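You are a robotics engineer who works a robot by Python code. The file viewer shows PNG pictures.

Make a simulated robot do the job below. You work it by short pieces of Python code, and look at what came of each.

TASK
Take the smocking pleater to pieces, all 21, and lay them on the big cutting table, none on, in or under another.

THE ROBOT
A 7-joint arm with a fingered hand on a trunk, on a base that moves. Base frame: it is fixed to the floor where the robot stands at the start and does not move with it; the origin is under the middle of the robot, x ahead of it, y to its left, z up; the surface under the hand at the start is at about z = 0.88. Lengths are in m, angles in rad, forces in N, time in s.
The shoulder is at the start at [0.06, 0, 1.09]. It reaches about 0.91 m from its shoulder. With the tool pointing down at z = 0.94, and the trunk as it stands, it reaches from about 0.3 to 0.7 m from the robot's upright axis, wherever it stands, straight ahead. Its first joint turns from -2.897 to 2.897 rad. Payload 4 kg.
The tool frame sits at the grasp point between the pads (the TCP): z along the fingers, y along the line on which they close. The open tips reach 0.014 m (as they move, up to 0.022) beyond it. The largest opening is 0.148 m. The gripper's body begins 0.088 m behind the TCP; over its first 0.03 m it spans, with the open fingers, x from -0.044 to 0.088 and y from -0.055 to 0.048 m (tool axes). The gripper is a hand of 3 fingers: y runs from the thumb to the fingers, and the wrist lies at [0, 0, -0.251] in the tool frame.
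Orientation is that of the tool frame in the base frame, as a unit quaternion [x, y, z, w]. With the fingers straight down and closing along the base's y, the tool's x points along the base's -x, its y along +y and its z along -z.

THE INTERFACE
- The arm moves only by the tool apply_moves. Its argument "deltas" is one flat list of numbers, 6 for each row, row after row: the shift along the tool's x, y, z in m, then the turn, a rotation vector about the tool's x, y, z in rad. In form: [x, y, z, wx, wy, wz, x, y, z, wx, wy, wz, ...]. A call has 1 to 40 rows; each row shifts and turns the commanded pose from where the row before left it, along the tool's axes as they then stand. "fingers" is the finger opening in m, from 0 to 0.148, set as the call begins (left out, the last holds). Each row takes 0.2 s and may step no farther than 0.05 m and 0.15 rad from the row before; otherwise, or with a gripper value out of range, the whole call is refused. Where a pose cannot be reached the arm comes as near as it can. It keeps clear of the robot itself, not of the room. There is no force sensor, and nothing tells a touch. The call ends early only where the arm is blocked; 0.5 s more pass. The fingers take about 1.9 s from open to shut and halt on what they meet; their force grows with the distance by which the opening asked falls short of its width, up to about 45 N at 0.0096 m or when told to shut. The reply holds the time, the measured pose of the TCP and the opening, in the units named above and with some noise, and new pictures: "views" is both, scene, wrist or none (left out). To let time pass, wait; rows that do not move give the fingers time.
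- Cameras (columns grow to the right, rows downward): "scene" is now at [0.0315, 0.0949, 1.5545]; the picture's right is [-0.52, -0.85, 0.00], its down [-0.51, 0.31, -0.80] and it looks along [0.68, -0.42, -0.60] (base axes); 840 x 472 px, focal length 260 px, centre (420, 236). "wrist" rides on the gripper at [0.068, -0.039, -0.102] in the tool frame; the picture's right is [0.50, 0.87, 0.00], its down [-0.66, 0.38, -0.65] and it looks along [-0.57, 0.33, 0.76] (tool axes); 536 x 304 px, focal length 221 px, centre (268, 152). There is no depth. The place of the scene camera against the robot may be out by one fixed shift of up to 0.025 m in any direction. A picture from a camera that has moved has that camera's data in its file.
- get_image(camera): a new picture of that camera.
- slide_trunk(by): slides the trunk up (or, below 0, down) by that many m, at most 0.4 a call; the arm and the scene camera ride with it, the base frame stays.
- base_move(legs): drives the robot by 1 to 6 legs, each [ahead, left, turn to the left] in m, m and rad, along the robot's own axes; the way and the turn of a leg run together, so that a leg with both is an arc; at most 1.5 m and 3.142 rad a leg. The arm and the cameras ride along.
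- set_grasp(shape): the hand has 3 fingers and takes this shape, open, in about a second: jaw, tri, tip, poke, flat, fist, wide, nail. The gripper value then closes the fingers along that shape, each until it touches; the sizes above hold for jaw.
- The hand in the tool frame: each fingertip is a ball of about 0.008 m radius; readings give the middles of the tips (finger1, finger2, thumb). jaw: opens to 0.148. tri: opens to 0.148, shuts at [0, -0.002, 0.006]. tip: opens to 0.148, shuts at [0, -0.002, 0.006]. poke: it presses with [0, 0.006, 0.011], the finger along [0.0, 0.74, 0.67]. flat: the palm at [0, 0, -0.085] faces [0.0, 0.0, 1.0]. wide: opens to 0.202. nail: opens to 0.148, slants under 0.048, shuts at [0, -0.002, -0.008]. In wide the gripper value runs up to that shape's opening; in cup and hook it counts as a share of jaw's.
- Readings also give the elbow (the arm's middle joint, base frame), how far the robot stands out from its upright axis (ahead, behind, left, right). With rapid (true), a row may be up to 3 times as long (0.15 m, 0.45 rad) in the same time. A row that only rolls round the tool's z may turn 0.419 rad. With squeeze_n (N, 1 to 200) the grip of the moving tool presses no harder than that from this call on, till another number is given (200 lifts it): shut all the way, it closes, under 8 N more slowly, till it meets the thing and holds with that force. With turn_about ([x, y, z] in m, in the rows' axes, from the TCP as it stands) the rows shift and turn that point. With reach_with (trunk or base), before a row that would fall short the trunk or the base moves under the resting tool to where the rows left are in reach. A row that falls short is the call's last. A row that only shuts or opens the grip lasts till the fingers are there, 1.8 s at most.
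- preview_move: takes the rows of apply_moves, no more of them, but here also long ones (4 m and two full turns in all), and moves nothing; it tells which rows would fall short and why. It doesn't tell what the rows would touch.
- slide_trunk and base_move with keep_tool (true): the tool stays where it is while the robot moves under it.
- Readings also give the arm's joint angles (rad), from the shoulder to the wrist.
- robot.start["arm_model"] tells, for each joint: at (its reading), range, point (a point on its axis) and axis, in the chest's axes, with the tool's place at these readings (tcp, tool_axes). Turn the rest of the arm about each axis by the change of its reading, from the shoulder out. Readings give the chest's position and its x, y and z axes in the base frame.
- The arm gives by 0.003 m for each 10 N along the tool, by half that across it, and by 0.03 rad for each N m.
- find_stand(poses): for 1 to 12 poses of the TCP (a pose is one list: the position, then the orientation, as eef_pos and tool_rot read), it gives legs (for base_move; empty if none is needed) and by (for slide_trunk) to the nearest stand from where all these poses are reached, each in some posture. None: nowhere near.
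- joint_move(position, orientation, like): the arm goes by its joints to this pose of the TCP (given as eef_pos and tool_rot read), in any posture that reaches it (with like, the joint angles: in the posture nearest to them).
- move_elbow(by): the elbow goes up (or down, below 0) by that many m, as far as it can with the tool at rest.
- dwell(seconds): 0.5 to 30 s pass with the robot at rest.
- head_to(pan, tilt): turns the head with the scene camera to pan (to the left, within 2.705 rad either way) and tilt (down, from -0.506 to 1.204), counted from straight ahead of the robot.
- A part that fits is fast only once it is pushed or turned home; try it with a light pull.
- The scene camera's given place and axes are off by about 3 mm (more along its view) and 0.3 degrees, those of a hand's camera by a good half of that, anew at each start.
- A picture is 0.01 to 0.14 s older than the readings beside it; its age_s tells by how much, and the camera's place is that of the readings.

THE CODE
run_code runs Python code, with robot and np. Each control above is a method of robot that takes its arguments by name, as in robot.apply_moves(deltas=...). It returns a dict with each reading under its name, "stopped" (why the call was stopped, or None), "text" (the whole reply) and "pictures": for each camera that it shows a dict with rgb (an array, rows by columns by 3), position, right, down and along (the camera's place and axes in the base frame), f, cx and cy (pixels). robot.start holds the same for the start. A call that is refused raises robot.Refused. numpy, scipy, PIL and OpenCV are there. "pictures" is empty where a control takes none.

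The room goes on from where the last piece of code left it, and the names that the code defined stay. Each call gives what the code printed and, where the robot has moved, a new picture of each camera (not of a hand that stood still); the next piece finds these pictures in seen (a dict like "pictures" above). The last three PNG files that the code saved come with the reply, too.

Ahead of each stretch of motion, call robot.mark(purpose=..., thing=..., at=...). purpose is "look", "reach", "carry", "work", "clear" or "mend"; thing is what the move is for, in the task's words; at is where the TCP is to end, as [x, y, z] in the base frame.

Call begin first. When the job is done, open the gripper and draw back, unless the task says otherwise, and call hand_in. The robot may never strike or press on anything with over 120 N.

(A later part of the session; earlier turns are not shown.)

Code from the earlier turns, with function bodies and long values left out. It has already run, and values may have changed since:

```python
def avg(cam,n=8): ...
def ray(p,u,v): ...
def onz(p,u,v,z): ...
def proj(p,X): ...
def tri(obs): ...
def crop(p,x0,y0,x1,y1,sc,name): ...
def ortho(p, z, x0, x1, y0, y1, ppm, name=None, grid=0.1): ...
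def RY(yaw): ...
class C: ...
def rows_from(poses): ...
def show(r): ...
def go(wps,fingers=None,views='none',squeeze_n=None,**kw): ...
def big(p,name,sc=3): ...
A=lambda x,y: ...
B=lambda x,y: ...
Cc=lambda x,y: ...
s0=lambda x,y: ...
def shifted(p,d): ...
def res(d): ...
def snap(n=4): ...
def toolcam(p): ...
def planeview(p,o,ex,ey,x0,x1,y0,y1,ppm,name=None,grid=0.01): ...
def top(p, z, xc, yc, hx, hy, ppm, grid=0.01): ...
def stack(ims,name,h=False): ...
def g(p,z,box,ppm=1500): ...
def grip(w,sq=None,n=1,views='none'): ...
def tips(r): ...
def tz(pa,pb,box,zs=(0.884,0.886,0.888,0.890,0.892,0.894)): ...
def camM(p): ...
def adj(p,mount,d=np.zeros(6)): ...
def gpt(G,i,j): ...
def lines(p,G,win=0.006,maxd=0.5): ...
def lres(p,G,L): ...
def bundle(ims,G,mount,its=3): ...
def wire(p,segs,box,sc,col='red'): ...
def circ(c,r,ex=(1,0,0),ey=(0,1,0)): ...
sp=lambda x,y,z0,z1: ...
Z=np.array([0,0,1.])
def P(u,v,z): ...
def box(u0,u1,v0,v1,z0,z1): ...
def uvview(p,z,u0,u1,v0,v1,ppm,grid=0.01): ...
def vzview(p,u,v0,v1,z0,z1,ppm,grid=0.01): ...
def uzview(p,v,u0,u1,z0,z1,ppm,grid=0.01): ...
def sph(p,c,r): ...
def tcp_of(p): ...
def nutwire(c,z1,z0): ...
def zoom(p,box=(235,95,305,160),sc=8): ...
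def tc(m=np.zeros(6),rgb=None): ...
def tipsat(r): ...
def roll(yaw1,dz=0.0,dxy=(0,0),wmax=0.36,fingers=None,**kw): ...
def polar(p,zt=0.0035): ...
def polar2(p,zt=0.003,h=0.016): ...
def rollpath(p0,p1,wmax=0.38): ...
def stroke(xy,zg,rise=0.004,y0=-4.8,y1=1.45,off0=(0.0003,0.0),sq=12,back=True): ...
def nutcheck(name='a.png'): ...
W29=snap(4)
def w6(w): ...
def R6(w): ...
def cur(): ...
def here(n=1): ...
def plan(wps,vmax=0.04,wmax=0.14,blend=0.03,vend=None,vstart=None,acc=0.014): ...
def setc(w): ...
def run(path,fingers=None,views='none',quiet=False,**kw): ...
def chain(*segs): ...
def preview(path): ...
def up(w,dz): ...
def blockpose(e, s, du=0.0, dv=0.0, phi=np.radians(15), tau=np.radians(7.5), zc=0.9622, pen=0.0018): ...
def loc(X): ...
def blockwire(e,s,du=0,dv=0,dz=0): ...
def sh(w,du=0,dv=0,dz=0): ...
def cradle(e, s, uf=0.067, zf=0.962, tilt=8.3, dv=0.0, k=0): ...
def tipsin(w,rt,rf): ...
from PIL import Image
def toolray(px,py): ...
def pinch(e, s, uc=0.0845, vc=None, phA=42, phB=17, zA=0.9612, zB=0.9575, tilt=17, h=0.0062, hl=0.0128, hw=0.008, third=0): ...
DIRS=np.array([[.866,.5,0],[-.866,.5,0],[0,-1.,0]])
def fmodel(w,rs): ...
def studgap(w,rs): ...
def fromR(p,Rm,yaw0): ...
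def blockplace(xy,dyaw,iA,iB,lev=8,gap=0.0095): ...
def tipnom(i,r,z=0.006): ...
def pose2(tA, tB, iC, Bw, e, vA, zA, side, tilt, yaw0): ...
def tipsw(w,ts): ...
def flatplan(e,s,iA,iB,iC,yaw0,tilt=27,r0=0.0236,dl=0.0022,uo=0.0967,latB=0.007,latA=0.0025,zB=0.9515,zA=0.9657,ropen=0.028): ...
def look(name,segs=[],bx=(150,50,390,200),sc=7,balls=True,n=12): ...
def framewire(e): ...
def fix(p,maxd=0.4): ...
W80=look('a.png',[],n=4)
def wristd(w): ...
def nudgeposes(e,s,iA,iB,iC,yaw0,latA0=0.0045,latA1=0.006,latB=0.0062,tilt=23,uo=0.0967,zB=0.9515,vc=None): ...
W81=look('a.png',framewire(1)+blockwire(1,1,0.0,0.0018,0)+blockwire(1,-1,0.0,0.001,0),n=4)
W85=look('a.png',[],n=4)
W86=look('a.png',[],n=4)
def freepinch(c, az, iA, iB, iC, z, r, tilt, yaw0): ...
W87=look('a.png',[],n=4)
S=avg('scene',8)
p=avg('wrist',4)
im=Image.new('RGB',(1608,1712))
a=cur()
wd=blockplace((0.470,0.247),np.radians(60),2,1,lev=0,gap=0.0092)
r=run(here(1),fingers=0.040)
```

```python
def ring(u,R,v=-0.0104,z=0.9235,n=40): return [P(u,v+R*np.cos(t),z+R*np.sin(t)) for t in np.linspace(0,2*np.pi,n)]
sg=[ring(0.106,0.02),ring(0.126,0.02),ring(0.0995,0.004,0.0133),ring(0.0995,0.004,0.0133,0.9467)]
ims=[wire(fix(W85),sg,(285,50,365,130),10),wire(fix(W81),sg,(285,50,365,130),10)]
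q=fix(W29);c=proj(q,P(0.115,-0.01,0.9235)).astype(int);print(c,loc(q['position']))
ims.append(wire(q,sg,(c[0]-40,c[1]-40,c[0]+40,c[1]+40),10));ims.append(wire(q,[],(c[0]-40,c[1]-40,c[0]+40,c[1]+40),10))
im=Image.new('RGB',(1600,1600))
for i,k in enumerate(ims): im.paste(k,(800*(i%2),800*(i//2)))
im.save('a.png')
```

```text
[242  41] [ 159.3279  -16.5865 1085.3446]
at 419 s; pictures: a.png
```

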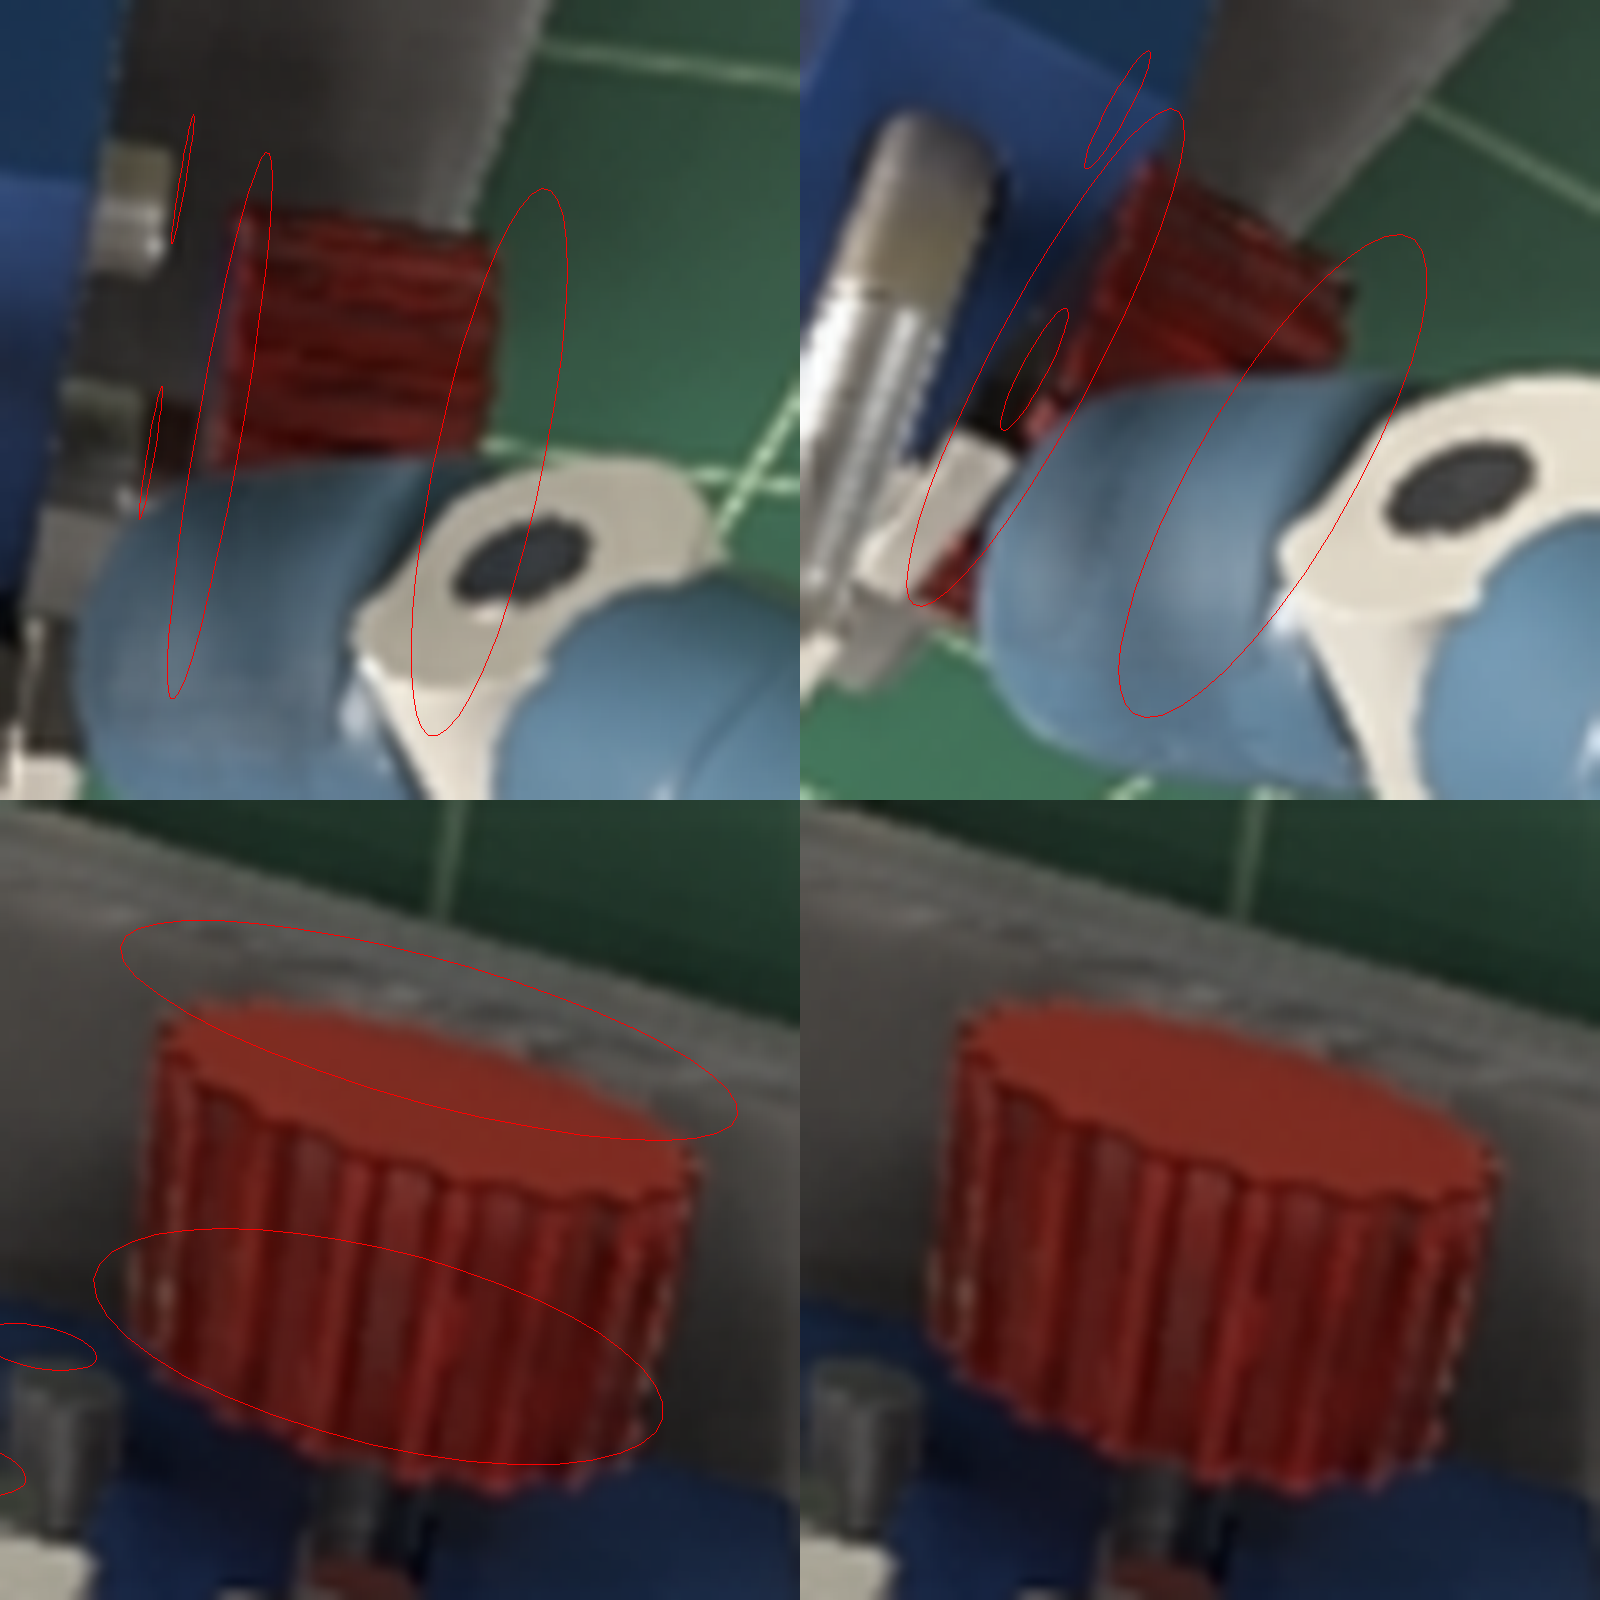

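```python
e,s,iA,iB,iC=1,-1,2,1,0;vc=-0.0104
tA=tipnom(iA,0.0255,0.006);tB=tipnom(iB,0.0280,0.0057)
Bw=P(0.1033,vc+s*0.0072,0.9512)
w2=pose2(tA,tB,iC,Bw,e,vc-s*0.008,0.9655,-s,23,C.yaw)
w1=w2.copy();w1[:3]+=R6(w2).apply(DIRS[iB])*0.002+Z*0.0012
print(w1,tipsw(w1,[tipnom(i,0.030) for i in(iA,iB,iC)]),studgap(w1,0.03),wristd(w2),wristd(up(w1,0.05)))
a=cur()
m=a+(w1-a)*0.35;m[2]=1.02
hi=up(w1,0.055);hi[0]-=0.008
path=plan([up(a,0.04),m,hi,up(w1,0.016)],blend=[0.02,0.06,0.025],vend=0.006)
preview(path)
robot.mark(purpose='reach',thing='far right bearing block',at=w1[:3].tolist())
r=run(path,fingers=0.044,squeeze_n=1.2);tips(r)
W90=look('a.png',framewire(1)+blockwire(1,-1,0.0,0.001,0),n=4)
```

```text
[ 0.6582  0.0316  0.9692 -1.3707  0.4772  0.1749] [[58.6, -4.4, 966.1], [105.6, -20.2, 950.3], [100.4, 25.1, 975.3]] [np.float64(8.8), np.float64(13.9), np.float64(27.8)] 0.6453678614970764 0.6516647301865579
every row is in reach
fingertips at the last pose, as now bent (base frame): [[0.666, 0.057, 0.989], [0.675, 0.016, 0.967], [0.629, 0.029, 0.981]]
t 422.0 pos [0.6578, 0.032, 0.9833] err [-0.4  0.4 -1.9] rot err [-0.001  0.002  0.002] w 0.0437 q [0.279, 1.203, 0.492, 0.66, 0.01, 1.536, -0.243] stop None
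tips [[25.6, 14.7, 6.3], [-26.3, 15.6, 5.9], [-1.0, -31.0, 6.5]] circle c(tool) [-0.6 -0.6] base [-0.5 -0.7] d 44.7
tcp-cmd [ 0.3  1.2 -1.3] 378
tips uvz [[100.4, 26.1, 989.6], [106.6, -19.1, 964.8], [58.1, -4.1, 980.1]]
at 422 s; pictures: scene, wrist, a.png
```

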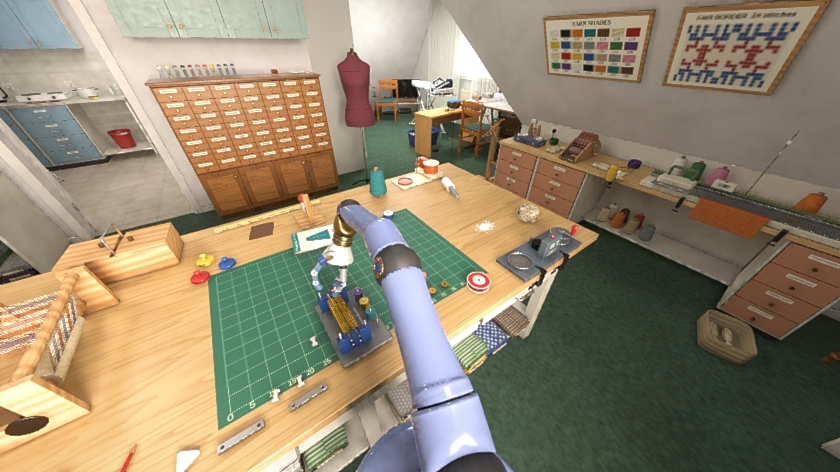

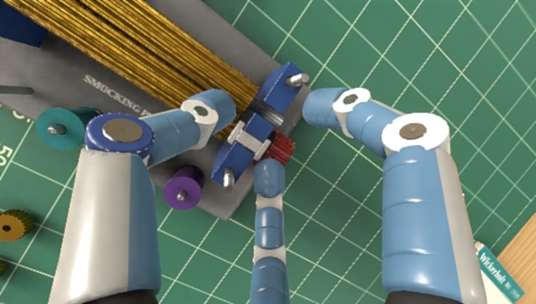

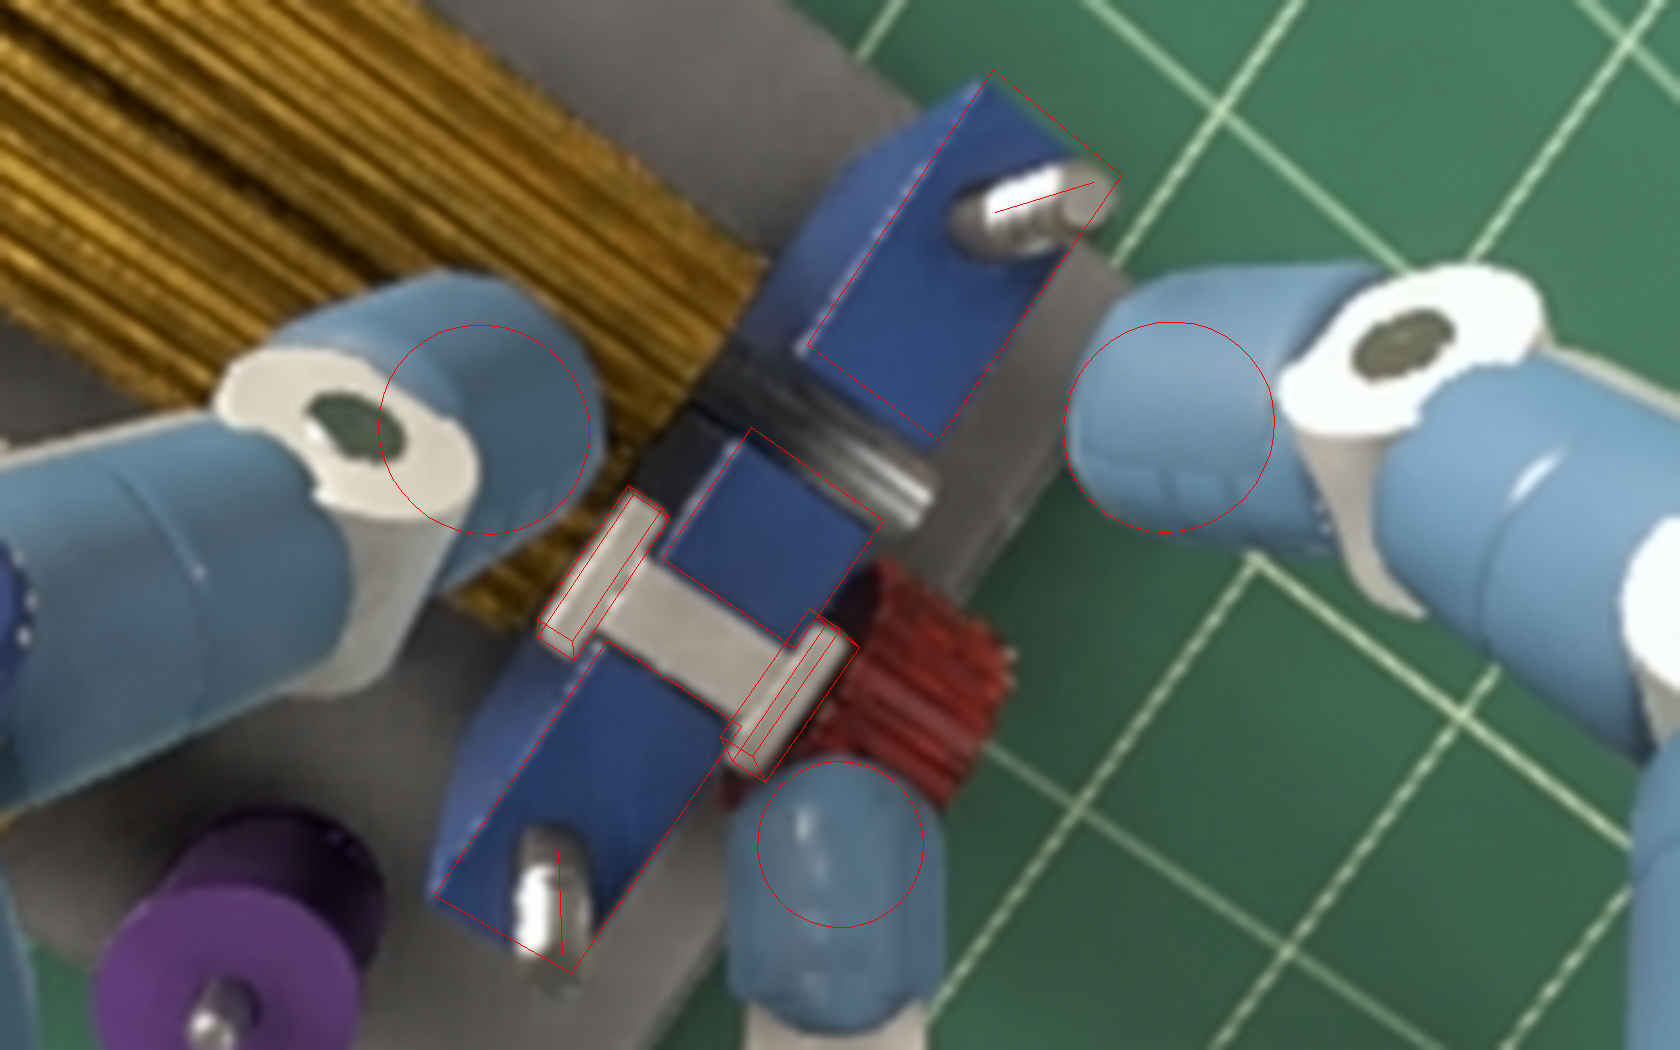

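```python
off=np.r_[W90['off'],0,0,0]+np.r_[0,0.0003,0,0,0,0]
run(plan([w1-off],acc=0.006))
r=run([w2-off,w2-off,w2-off],fingers=0.035,squeeze_n=1.2);tips(r)
W91=look('b.png',framewire(1)+blockwire(1,-1,-0.0006,0.0007,0),n=3)
off=np.r_[W91['off'],0,0,0]
tA=tipnom(iA,0.0257,0.006);tB=tipnom(iB,0.0288,0.0057)
w3=pose2(tA,tB,iC,P(0.1032,vc-0.0003+s*0.0058,0.9586),e,vc+s*0.005,0.9664,-s,23,C.yaw)-off
a=cur()
rows=[a+(w3-a)*t for t in(0.2,0.45,0.72,1)]
for k,d in zip(rows,(0.0008,0.001,0.0005,0)):k[2]+=d
robot.mark(purpose='work',thing='far right bearing block',at=w3[:3].tolist())
r=run(rows);tips(r)
W92=look('a.png',framewire(1)+blockwire(1,-1,-0.0004,0.0007,0.005),n=4)
```

```text
t 422.8 pos [0.6566, 0.0308, 0.9693] err [-1.3  0.8 -1.2] rot err [-0.001  0.002  0.002] w 0.0437 q [0.286, 1.213, 0.489, 0.684, 0.009, 1.504, -0.255] stop None
t 423.6 pos [0.6551, 0.0331, 0.9686] err [-1.6  1.8 -1.6] rot err [0.003 0.002 0.004] w 0.0407 q [0.286, 1.206, 0.489, 0.7, 0.01, 1.494, -0.253] stop None
tips [[23.1, 13.0, 5.6], [-23.9, 15.7, 5.4], [-0.9, -26.9, 4.9]] circle c(tool) [-1.2  0.4] base [ 0.6 -0.9] d 38.7
tcp-cmd [ 0.2  1.2 -0.2] 353
tips uvz [[97.5, 23.1, 975.3], [104.9, -17.5, 952.6], [60.7, -4.3, 967.2]]
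t 424.9 pos [0.6482, 0.0278, 0.9738] err [-1.2  1.1  0.3] rot err [-0.004  0.001  0.005] w 0.0401 q [0.29, 1.157, 0.515, 0.773, -0.08, 1.468, -0.572] stop None
tips [[22.2, 14.4, 5.0], [-23.9, 15.7, 5.4], [0.0, -25.0, 4.9]] circle c(tool) [-1.2  1.6] base [ 2.  -0.1] d 37.3
tcp-cmd [ 0.2  1.  -0.4] 387
tips uvz [[82.1, 20.3, 978.6], [103.9, -15.3, 959.1], [57.4, -15.8, 967.3]]
at 425 s; pictures: scene, wrist, b.png, a.png
```

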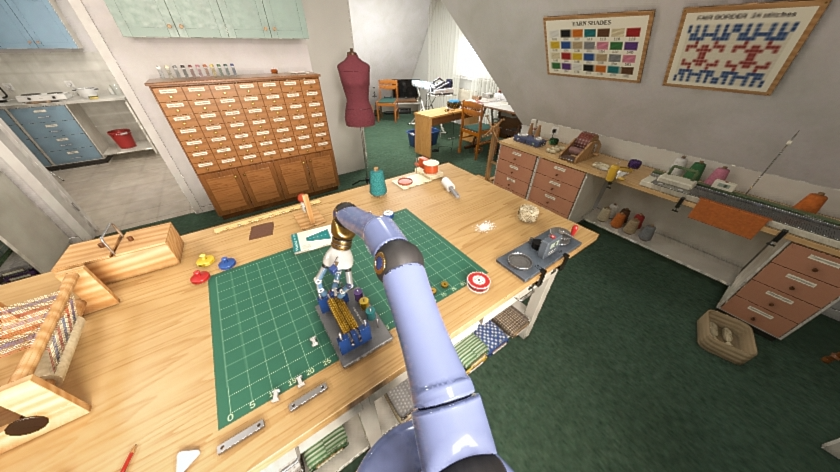

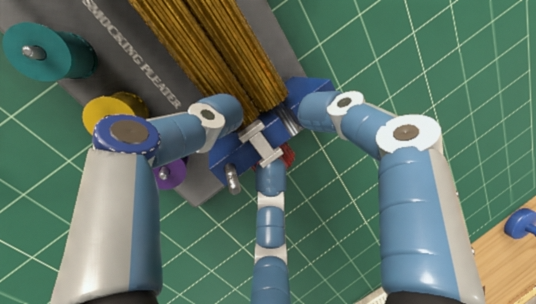

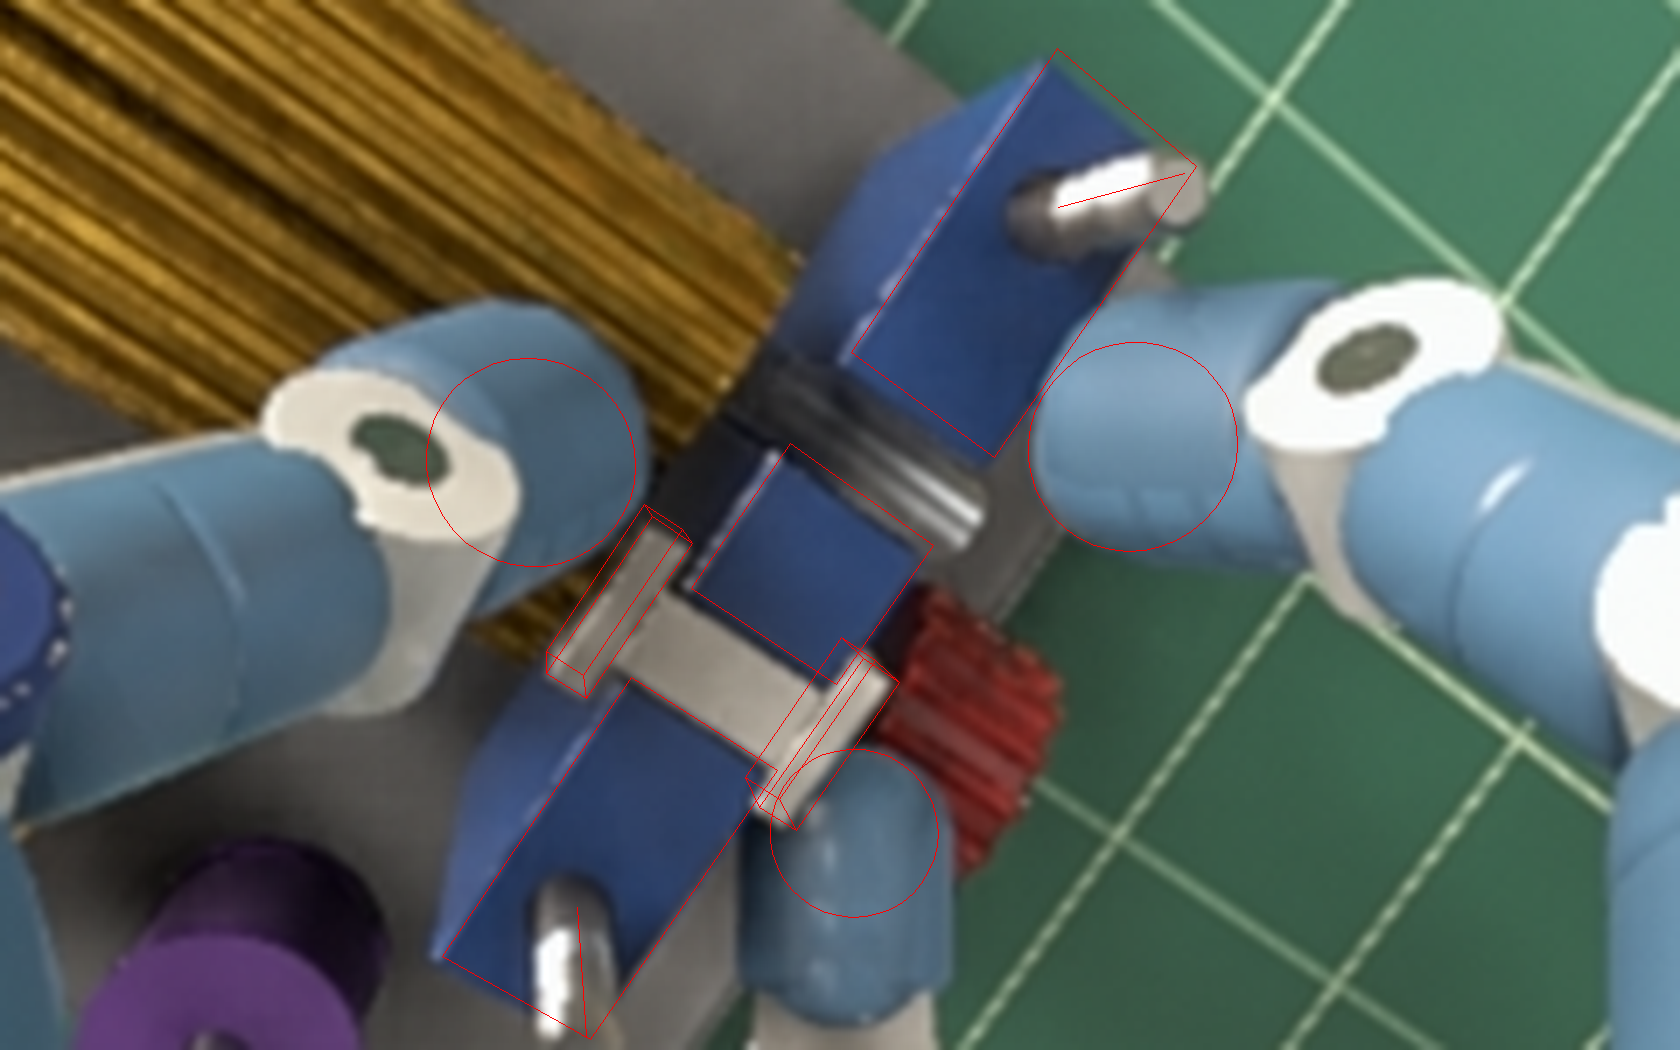

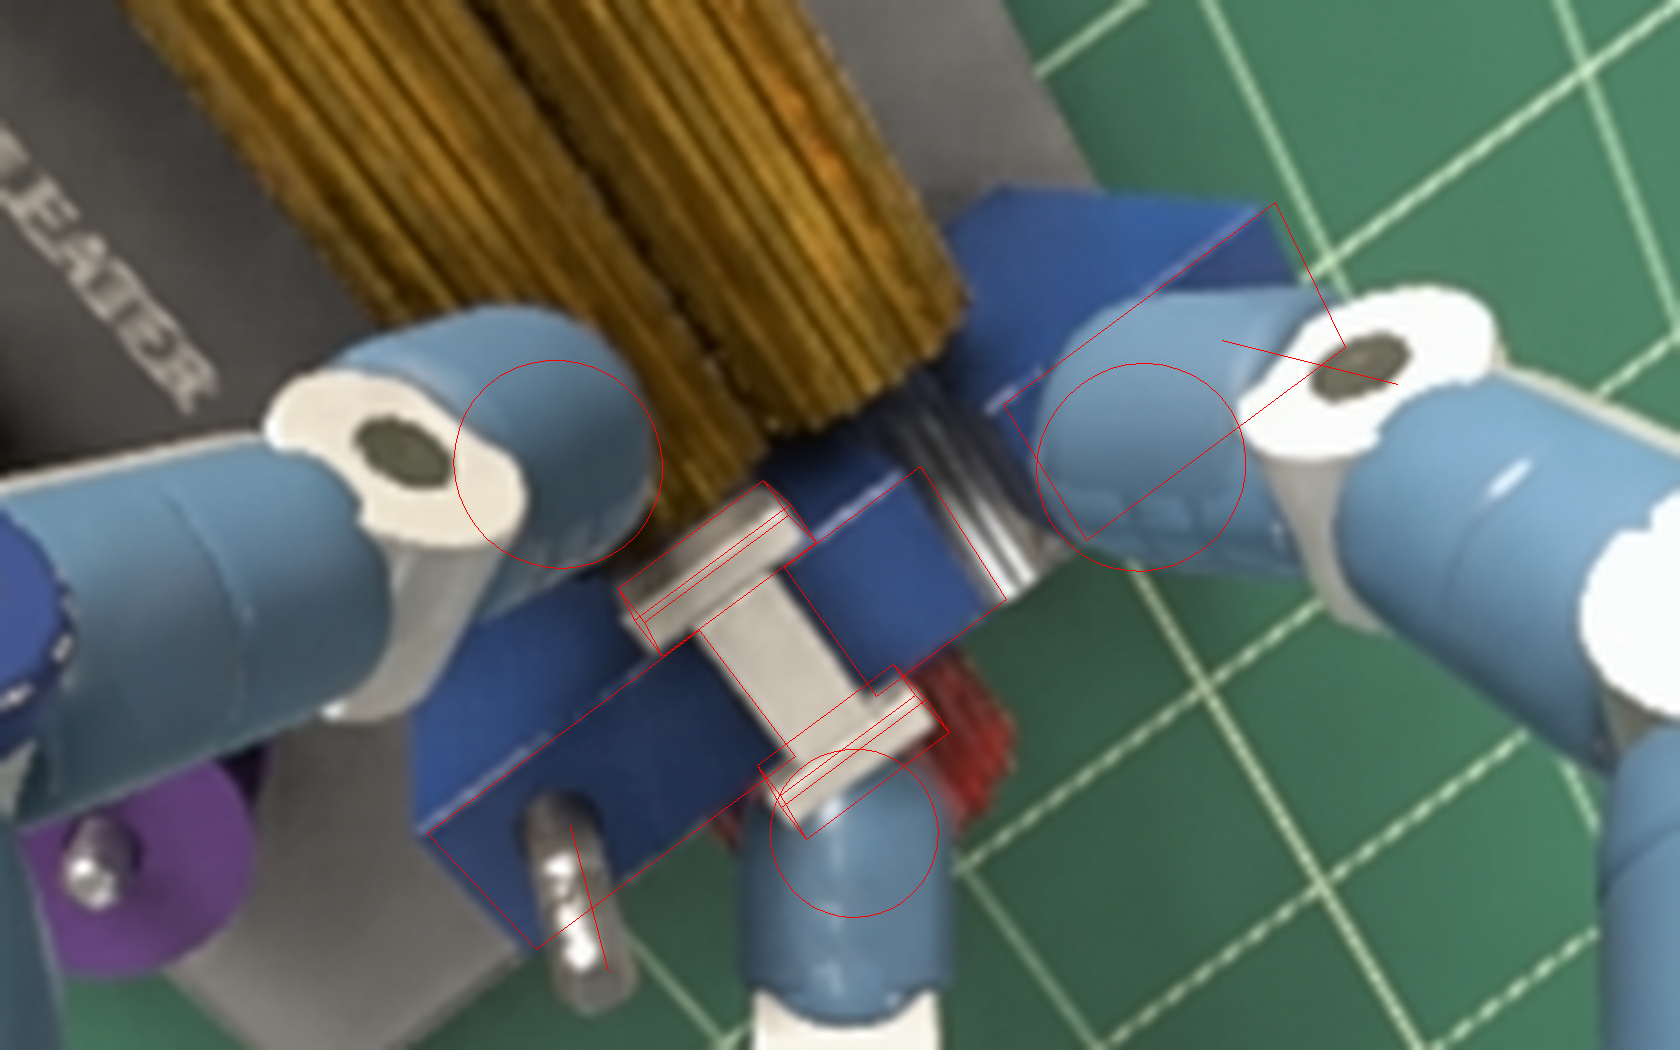

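```python
def toprim(e,vc,uc,z):
    return [[P(e*uc+a,vc+b,z) for a,b in((-.0126,-.0078),(-.0126,.0078),(-.0086,.0078),(-.0086,-.0078),(-.0126,-.0078))],[P(e*uc+a,vc+b,z) for a,b in((.0126,-.0078),(.0126,.0078),(.0086,.0078),(.0086,-.0078),(.0126,-.0078))]]
ims=[uvview(W91,0.961,0.065,0.105,-0.027,0.007,20000,0.005),uvview(W92,0.965,0.065,0.105,-0.027,0.007,20000,0.005)]
im=Image.new('RGB',(1600,680));im.paste(ims[0],(0,0));im.paste(ims[1],(800,0));im.save('a.png')
print(loc(fix(W91)['position']),loc(fix(W92)['position']))
```

```text
[  56.553     3.4193 1090.8271] [  31.4535  -11.0904 1088.0505]
at 425 s; pictures: a.png
```

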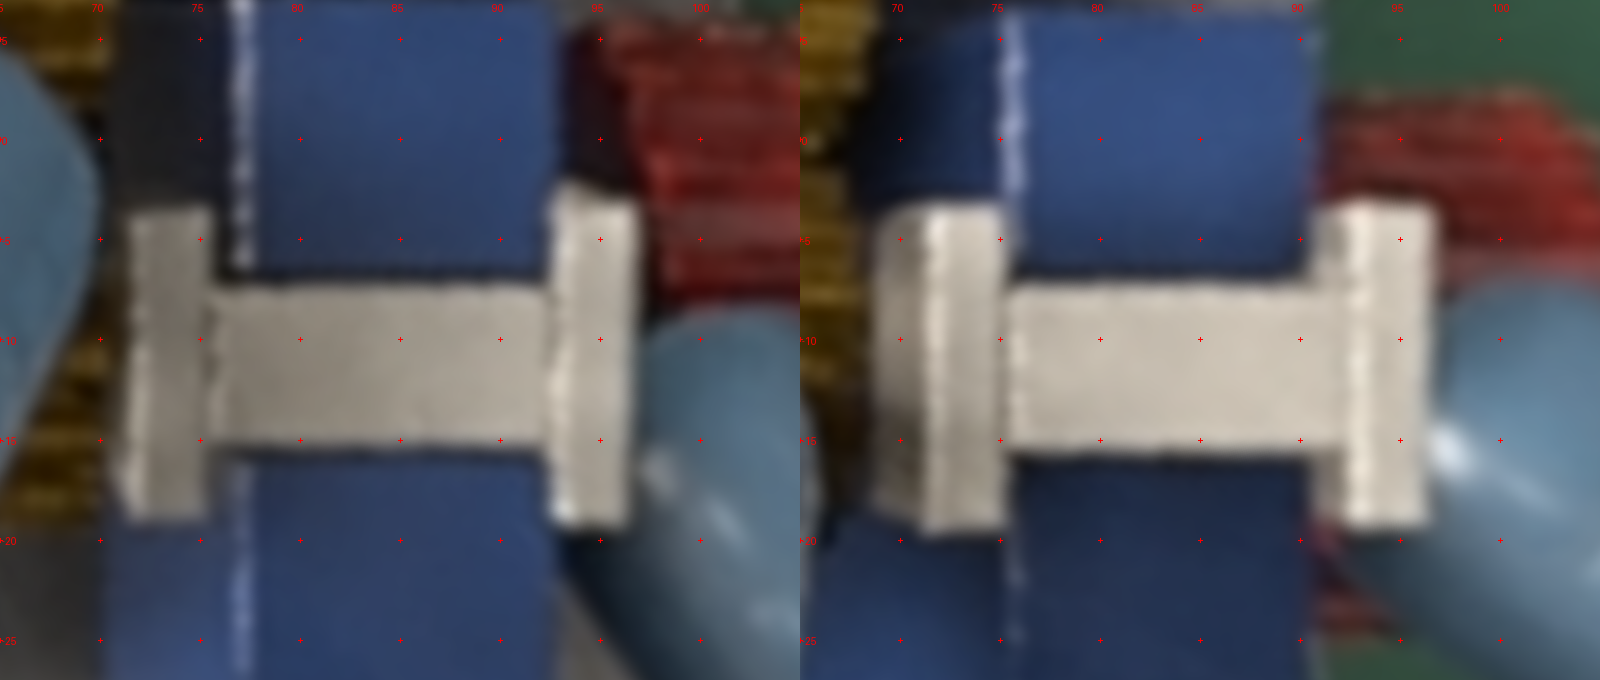

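```python
vc=-0.0113
off=np.r_[W92['off'],0,0,0]
tA=tipnom(iA,0.0210,0.0042);tB=tipnom(iB,0.0230,0.0050)
w4=pose2(tA,tB,iC,P(0.1033,vc+s*0.0045,0.9603),e,vc+s*0.0045,0.9655,-s,23,C.yaw)-off
a=cur();print(a,w4)
r=run([a+(w4-a)*t for t in(0.3,0.65,1)],fingers=0.020,squeeze_n=5);tips(r)
W93=look('a.png',framewire(1)+blockwire(1,-1,-0.0006,0.0002,0.005),n=4)
uvview(W93,0.966,0.06,0.11,-0.027,0.007,20000,0.005).save('b.png')
```

```text
[ 0.6494  0.0267  0.9735 -1.006   0.3963  0.1798] [ 0.6536  0.0255  0.9719 -0.9885  0.3944  0.1336]
t 425.9 pos [0.6531, 0.0266, 0.9728] err [-0.5  1.1  0.9] rot err [ 0.002 -0.002  0.002] w 0.0322 q [0.316, 1.122, 0.524, 0.852, -0.079, 1.384, -0.597] stop None
tips [[17.2, 9.6, 3.7], [-19.1, 12.6, 4.8], [0.7, -20.9, 4.8]] circle c(tool) [-1.9  0.2] base [ 1.1 -1.3] d 26.5
tcp-cmd [-0.4  1.   0.3] 396
tips uvz [[83.6, 12.2, 976.6], [103.3, -14.6, 961.6], [64.7, -14.9, 965.9]]
at 426 s; pictures: scene, wrist, a.png, b.png
```

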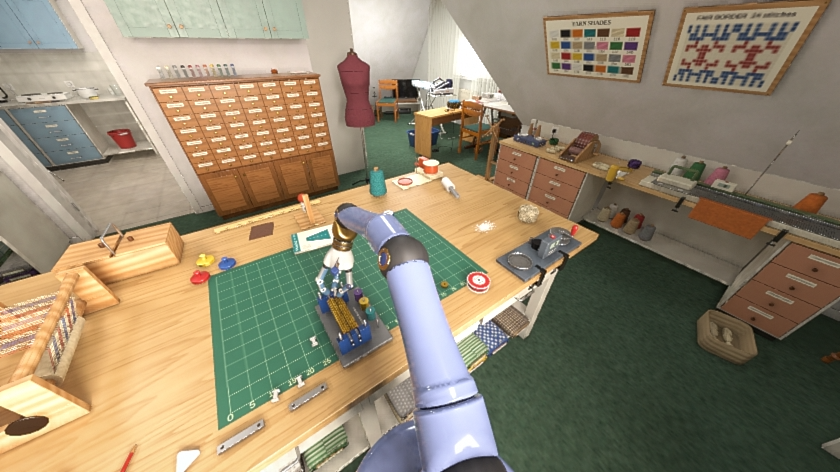

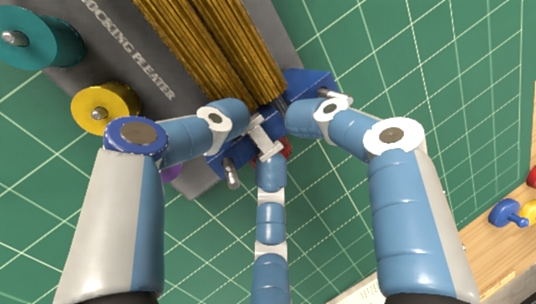

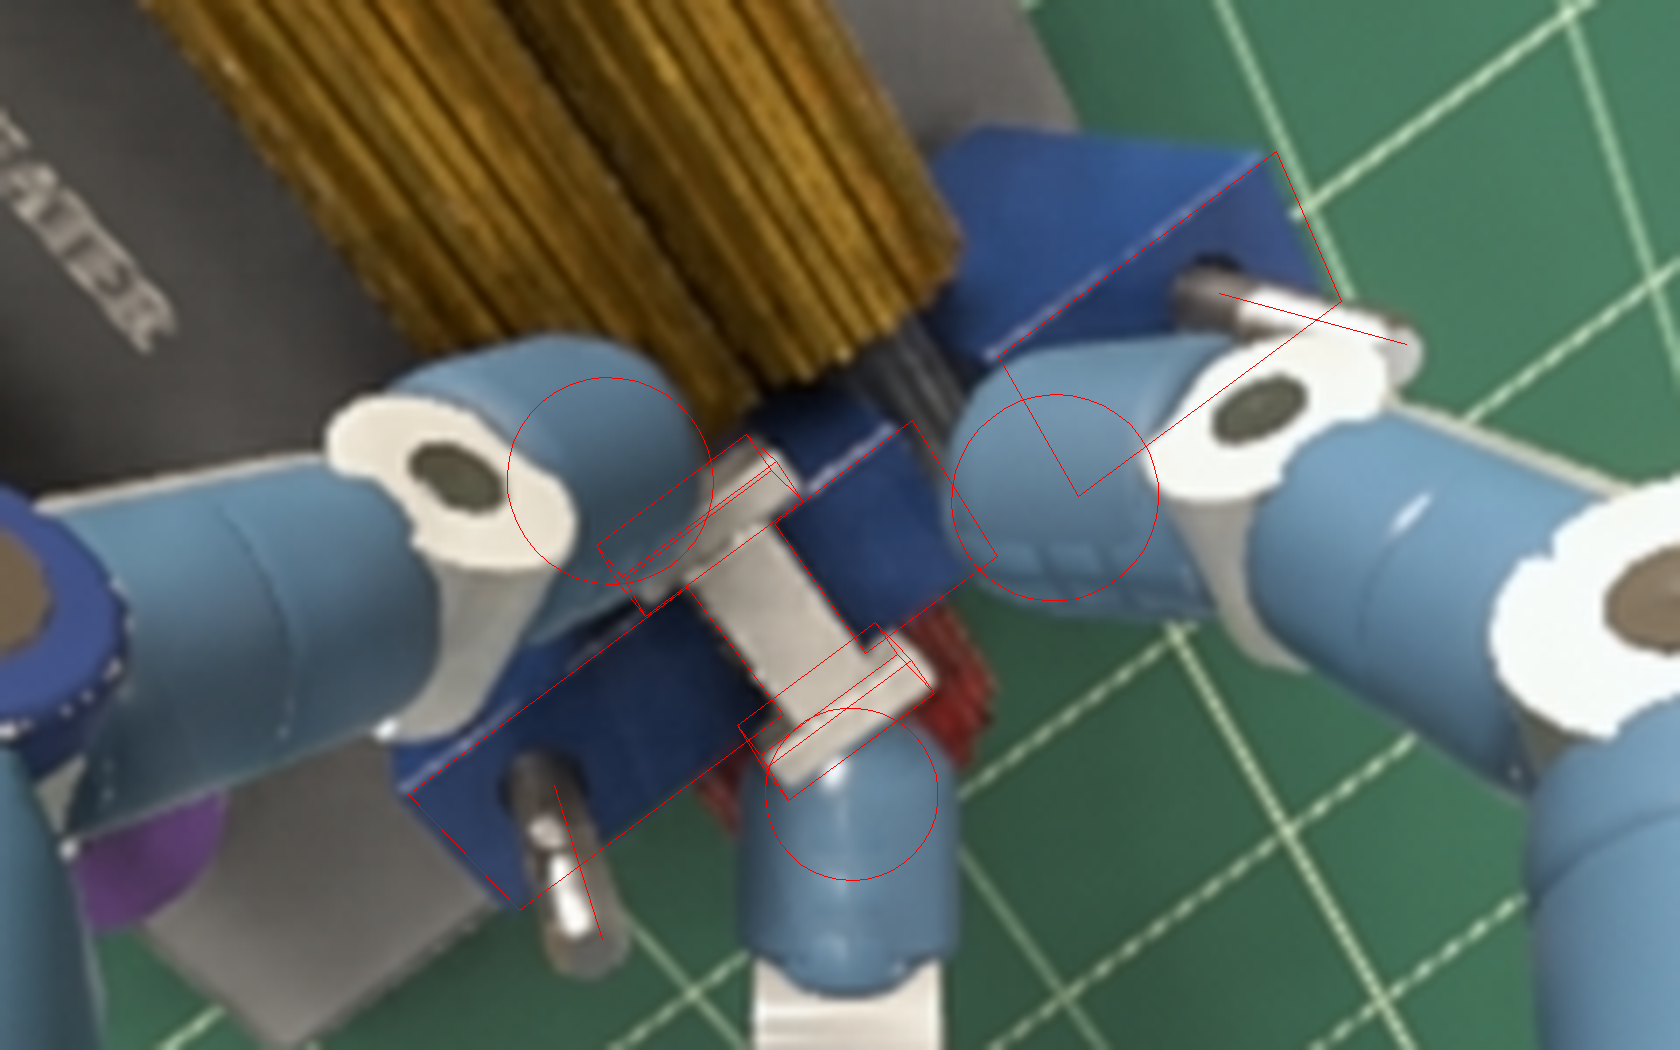

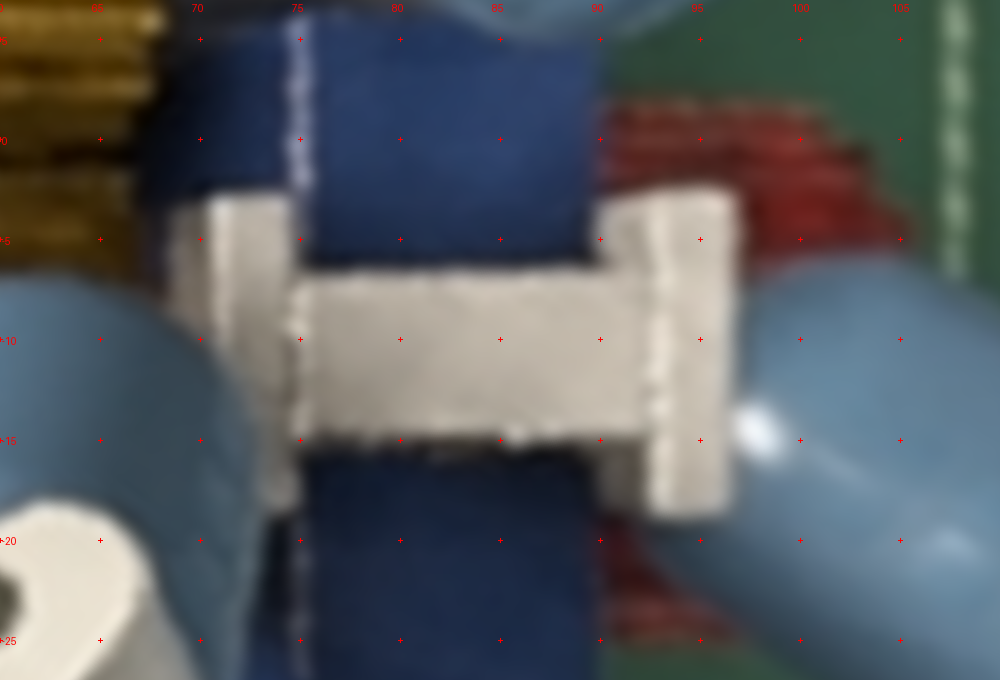

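```python
a=cur()
robot.mark(purpose='carry',thing='far right bearing block',at=[0.47,0.30,0.90])
r=run([up(a,0.001),up(a,0.003)],squeeze_n=7);tips(r)
W94=look('a.png',[],n=4)
uvview(W94,0.969,0.06,0.11,-0.027,0.007,20000,0.005).save('b.png')
```

```text
t 426.8 pos [0.6534, 0.0265, 0.9732] err [-0.2  1.  -1.7] rot err [ 0.002 -0.002  0.002] w 0.03 q [0.316, 1.121, 0.524, 0.848, -0.079, 1.388, -0.595] stop None
tips [[17.2, 9.6, 3.7], [-19.7, 11.6, 6.0], [0.7, -20.9, 4.8]] circle c(tool) [-1.8  0.2] base [ 1.1 -1.3] d 26.4
tcp-cmd [-0.2  0.9 -0.7] 402
tips uvz [[83.8, 12.1, 978.6], [102.8, -15.1, 962.2], [64.9, -15.0, 967.9]]
at 427 s; pictures: scene, wrist, a.png, b.png
```

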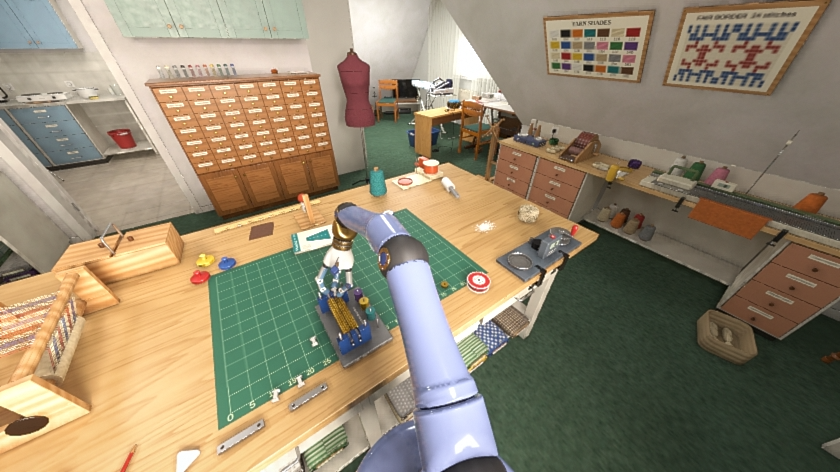

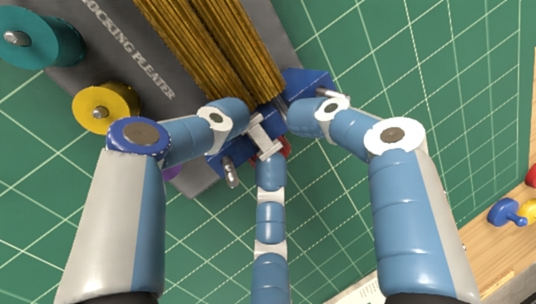

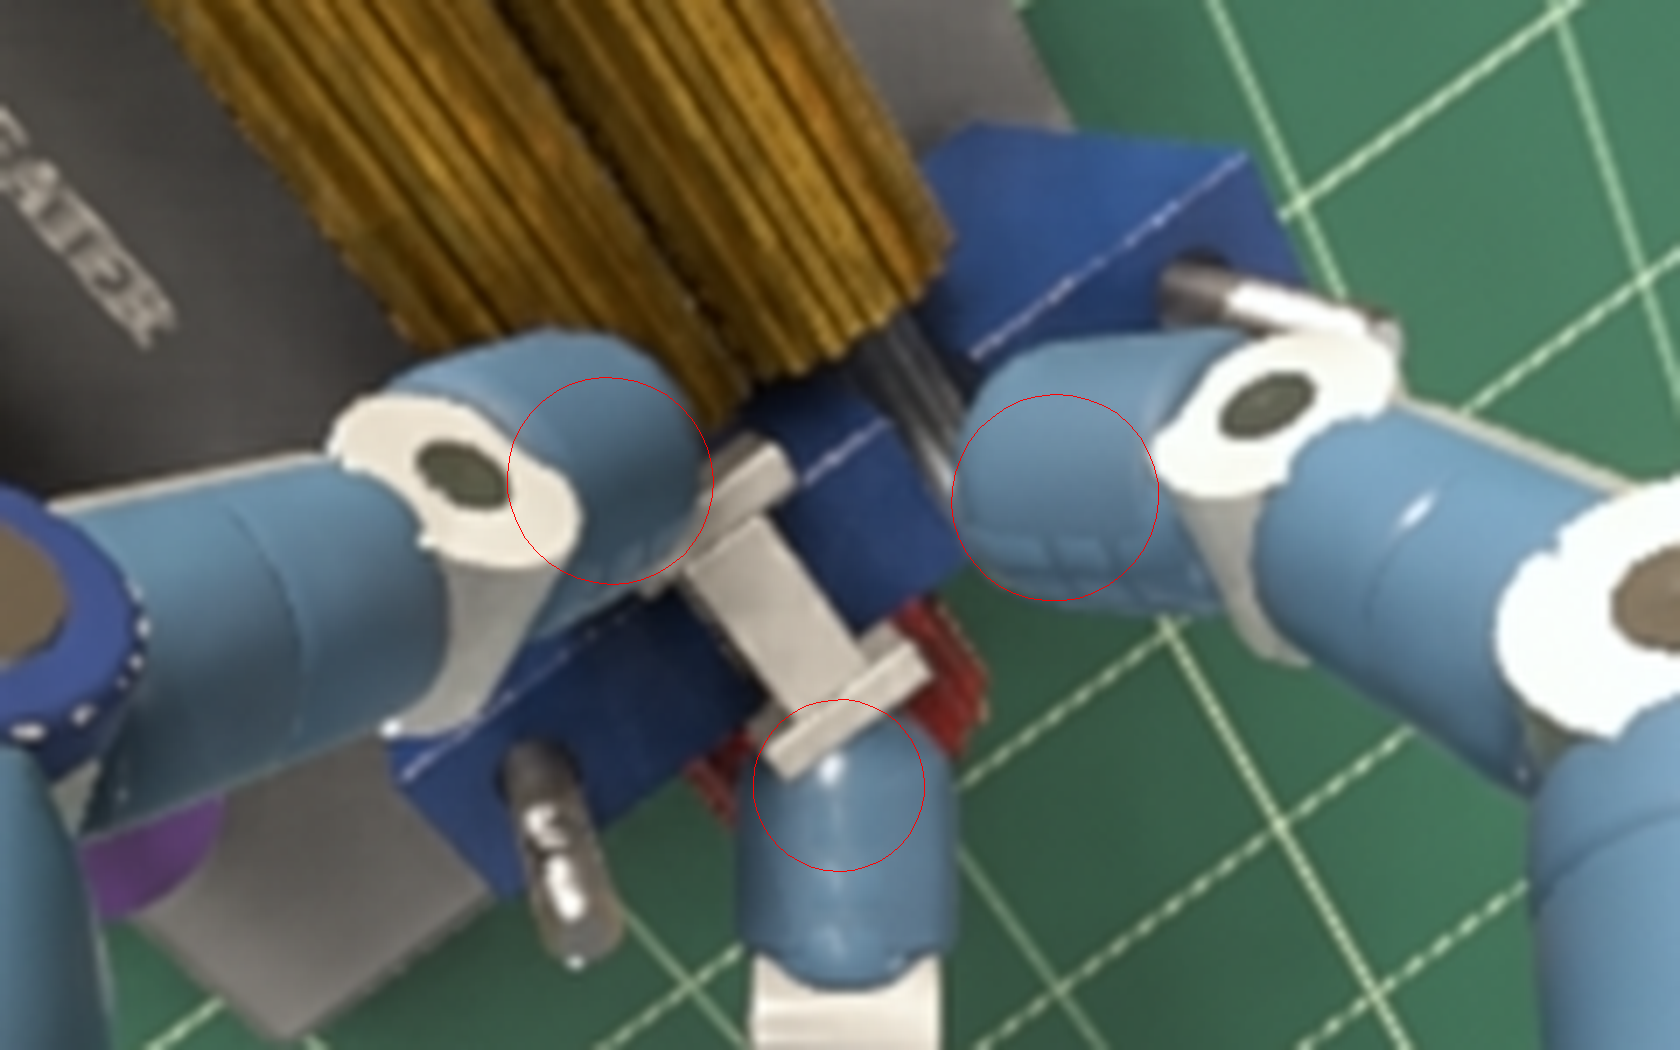

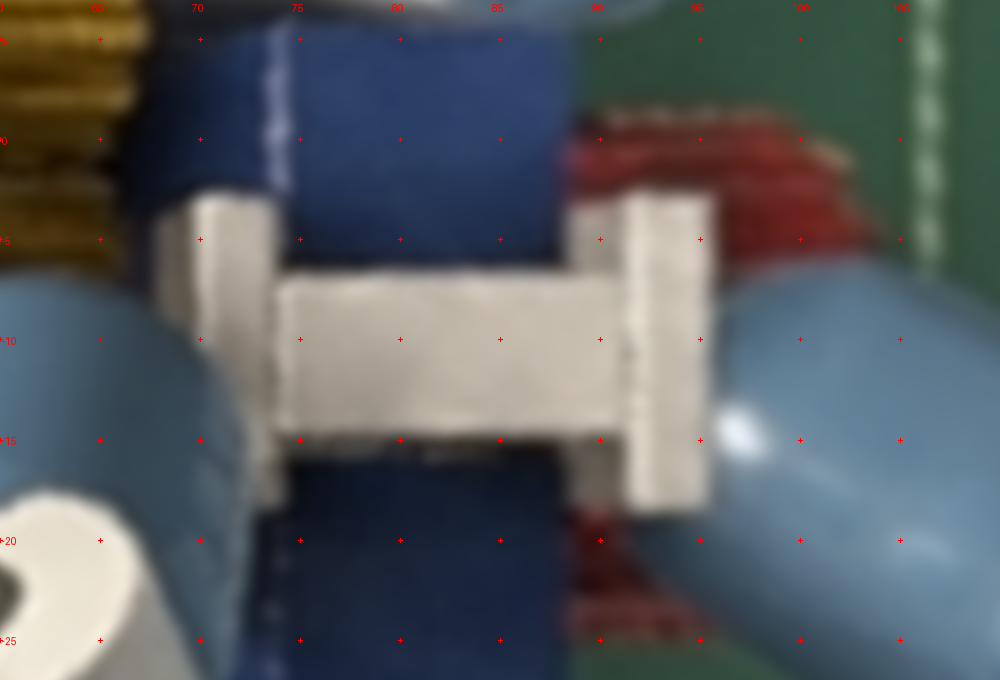

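```python
a=cur()
r=run([up(a,0.002),up(a,0.005),up(a,0.008)]);tips(r)
W95=look('a.png',[],n=4)
```

```text
t 427.9 pos [0.6527, 0.0269, 0.9819] err [-0.9  1.4 -1. ] rot err [ 0.002 -0.002  0.002] w 0.029 q [0.314, 1.11, 0.525, 0.843, -0.075, 1.403, -0.592] stop None
tips [[16.3, 8.8, 3.6], [-19.7, 11.6, 6.0], [0.7, -20.9, 4.8]] circle c(tool) [-2.5 -0.3] base [ 1.1 -2. ] d 25.8
tcp-cmd [-0.2  1.3 -0.4] 413
tips uvz [[83.5, 11.3, 986.6], [102.8, -14.8, 970.5], [64.8, -14.6, 976.3]]
at 428 s; pictures: scene, wrist, a.png
```

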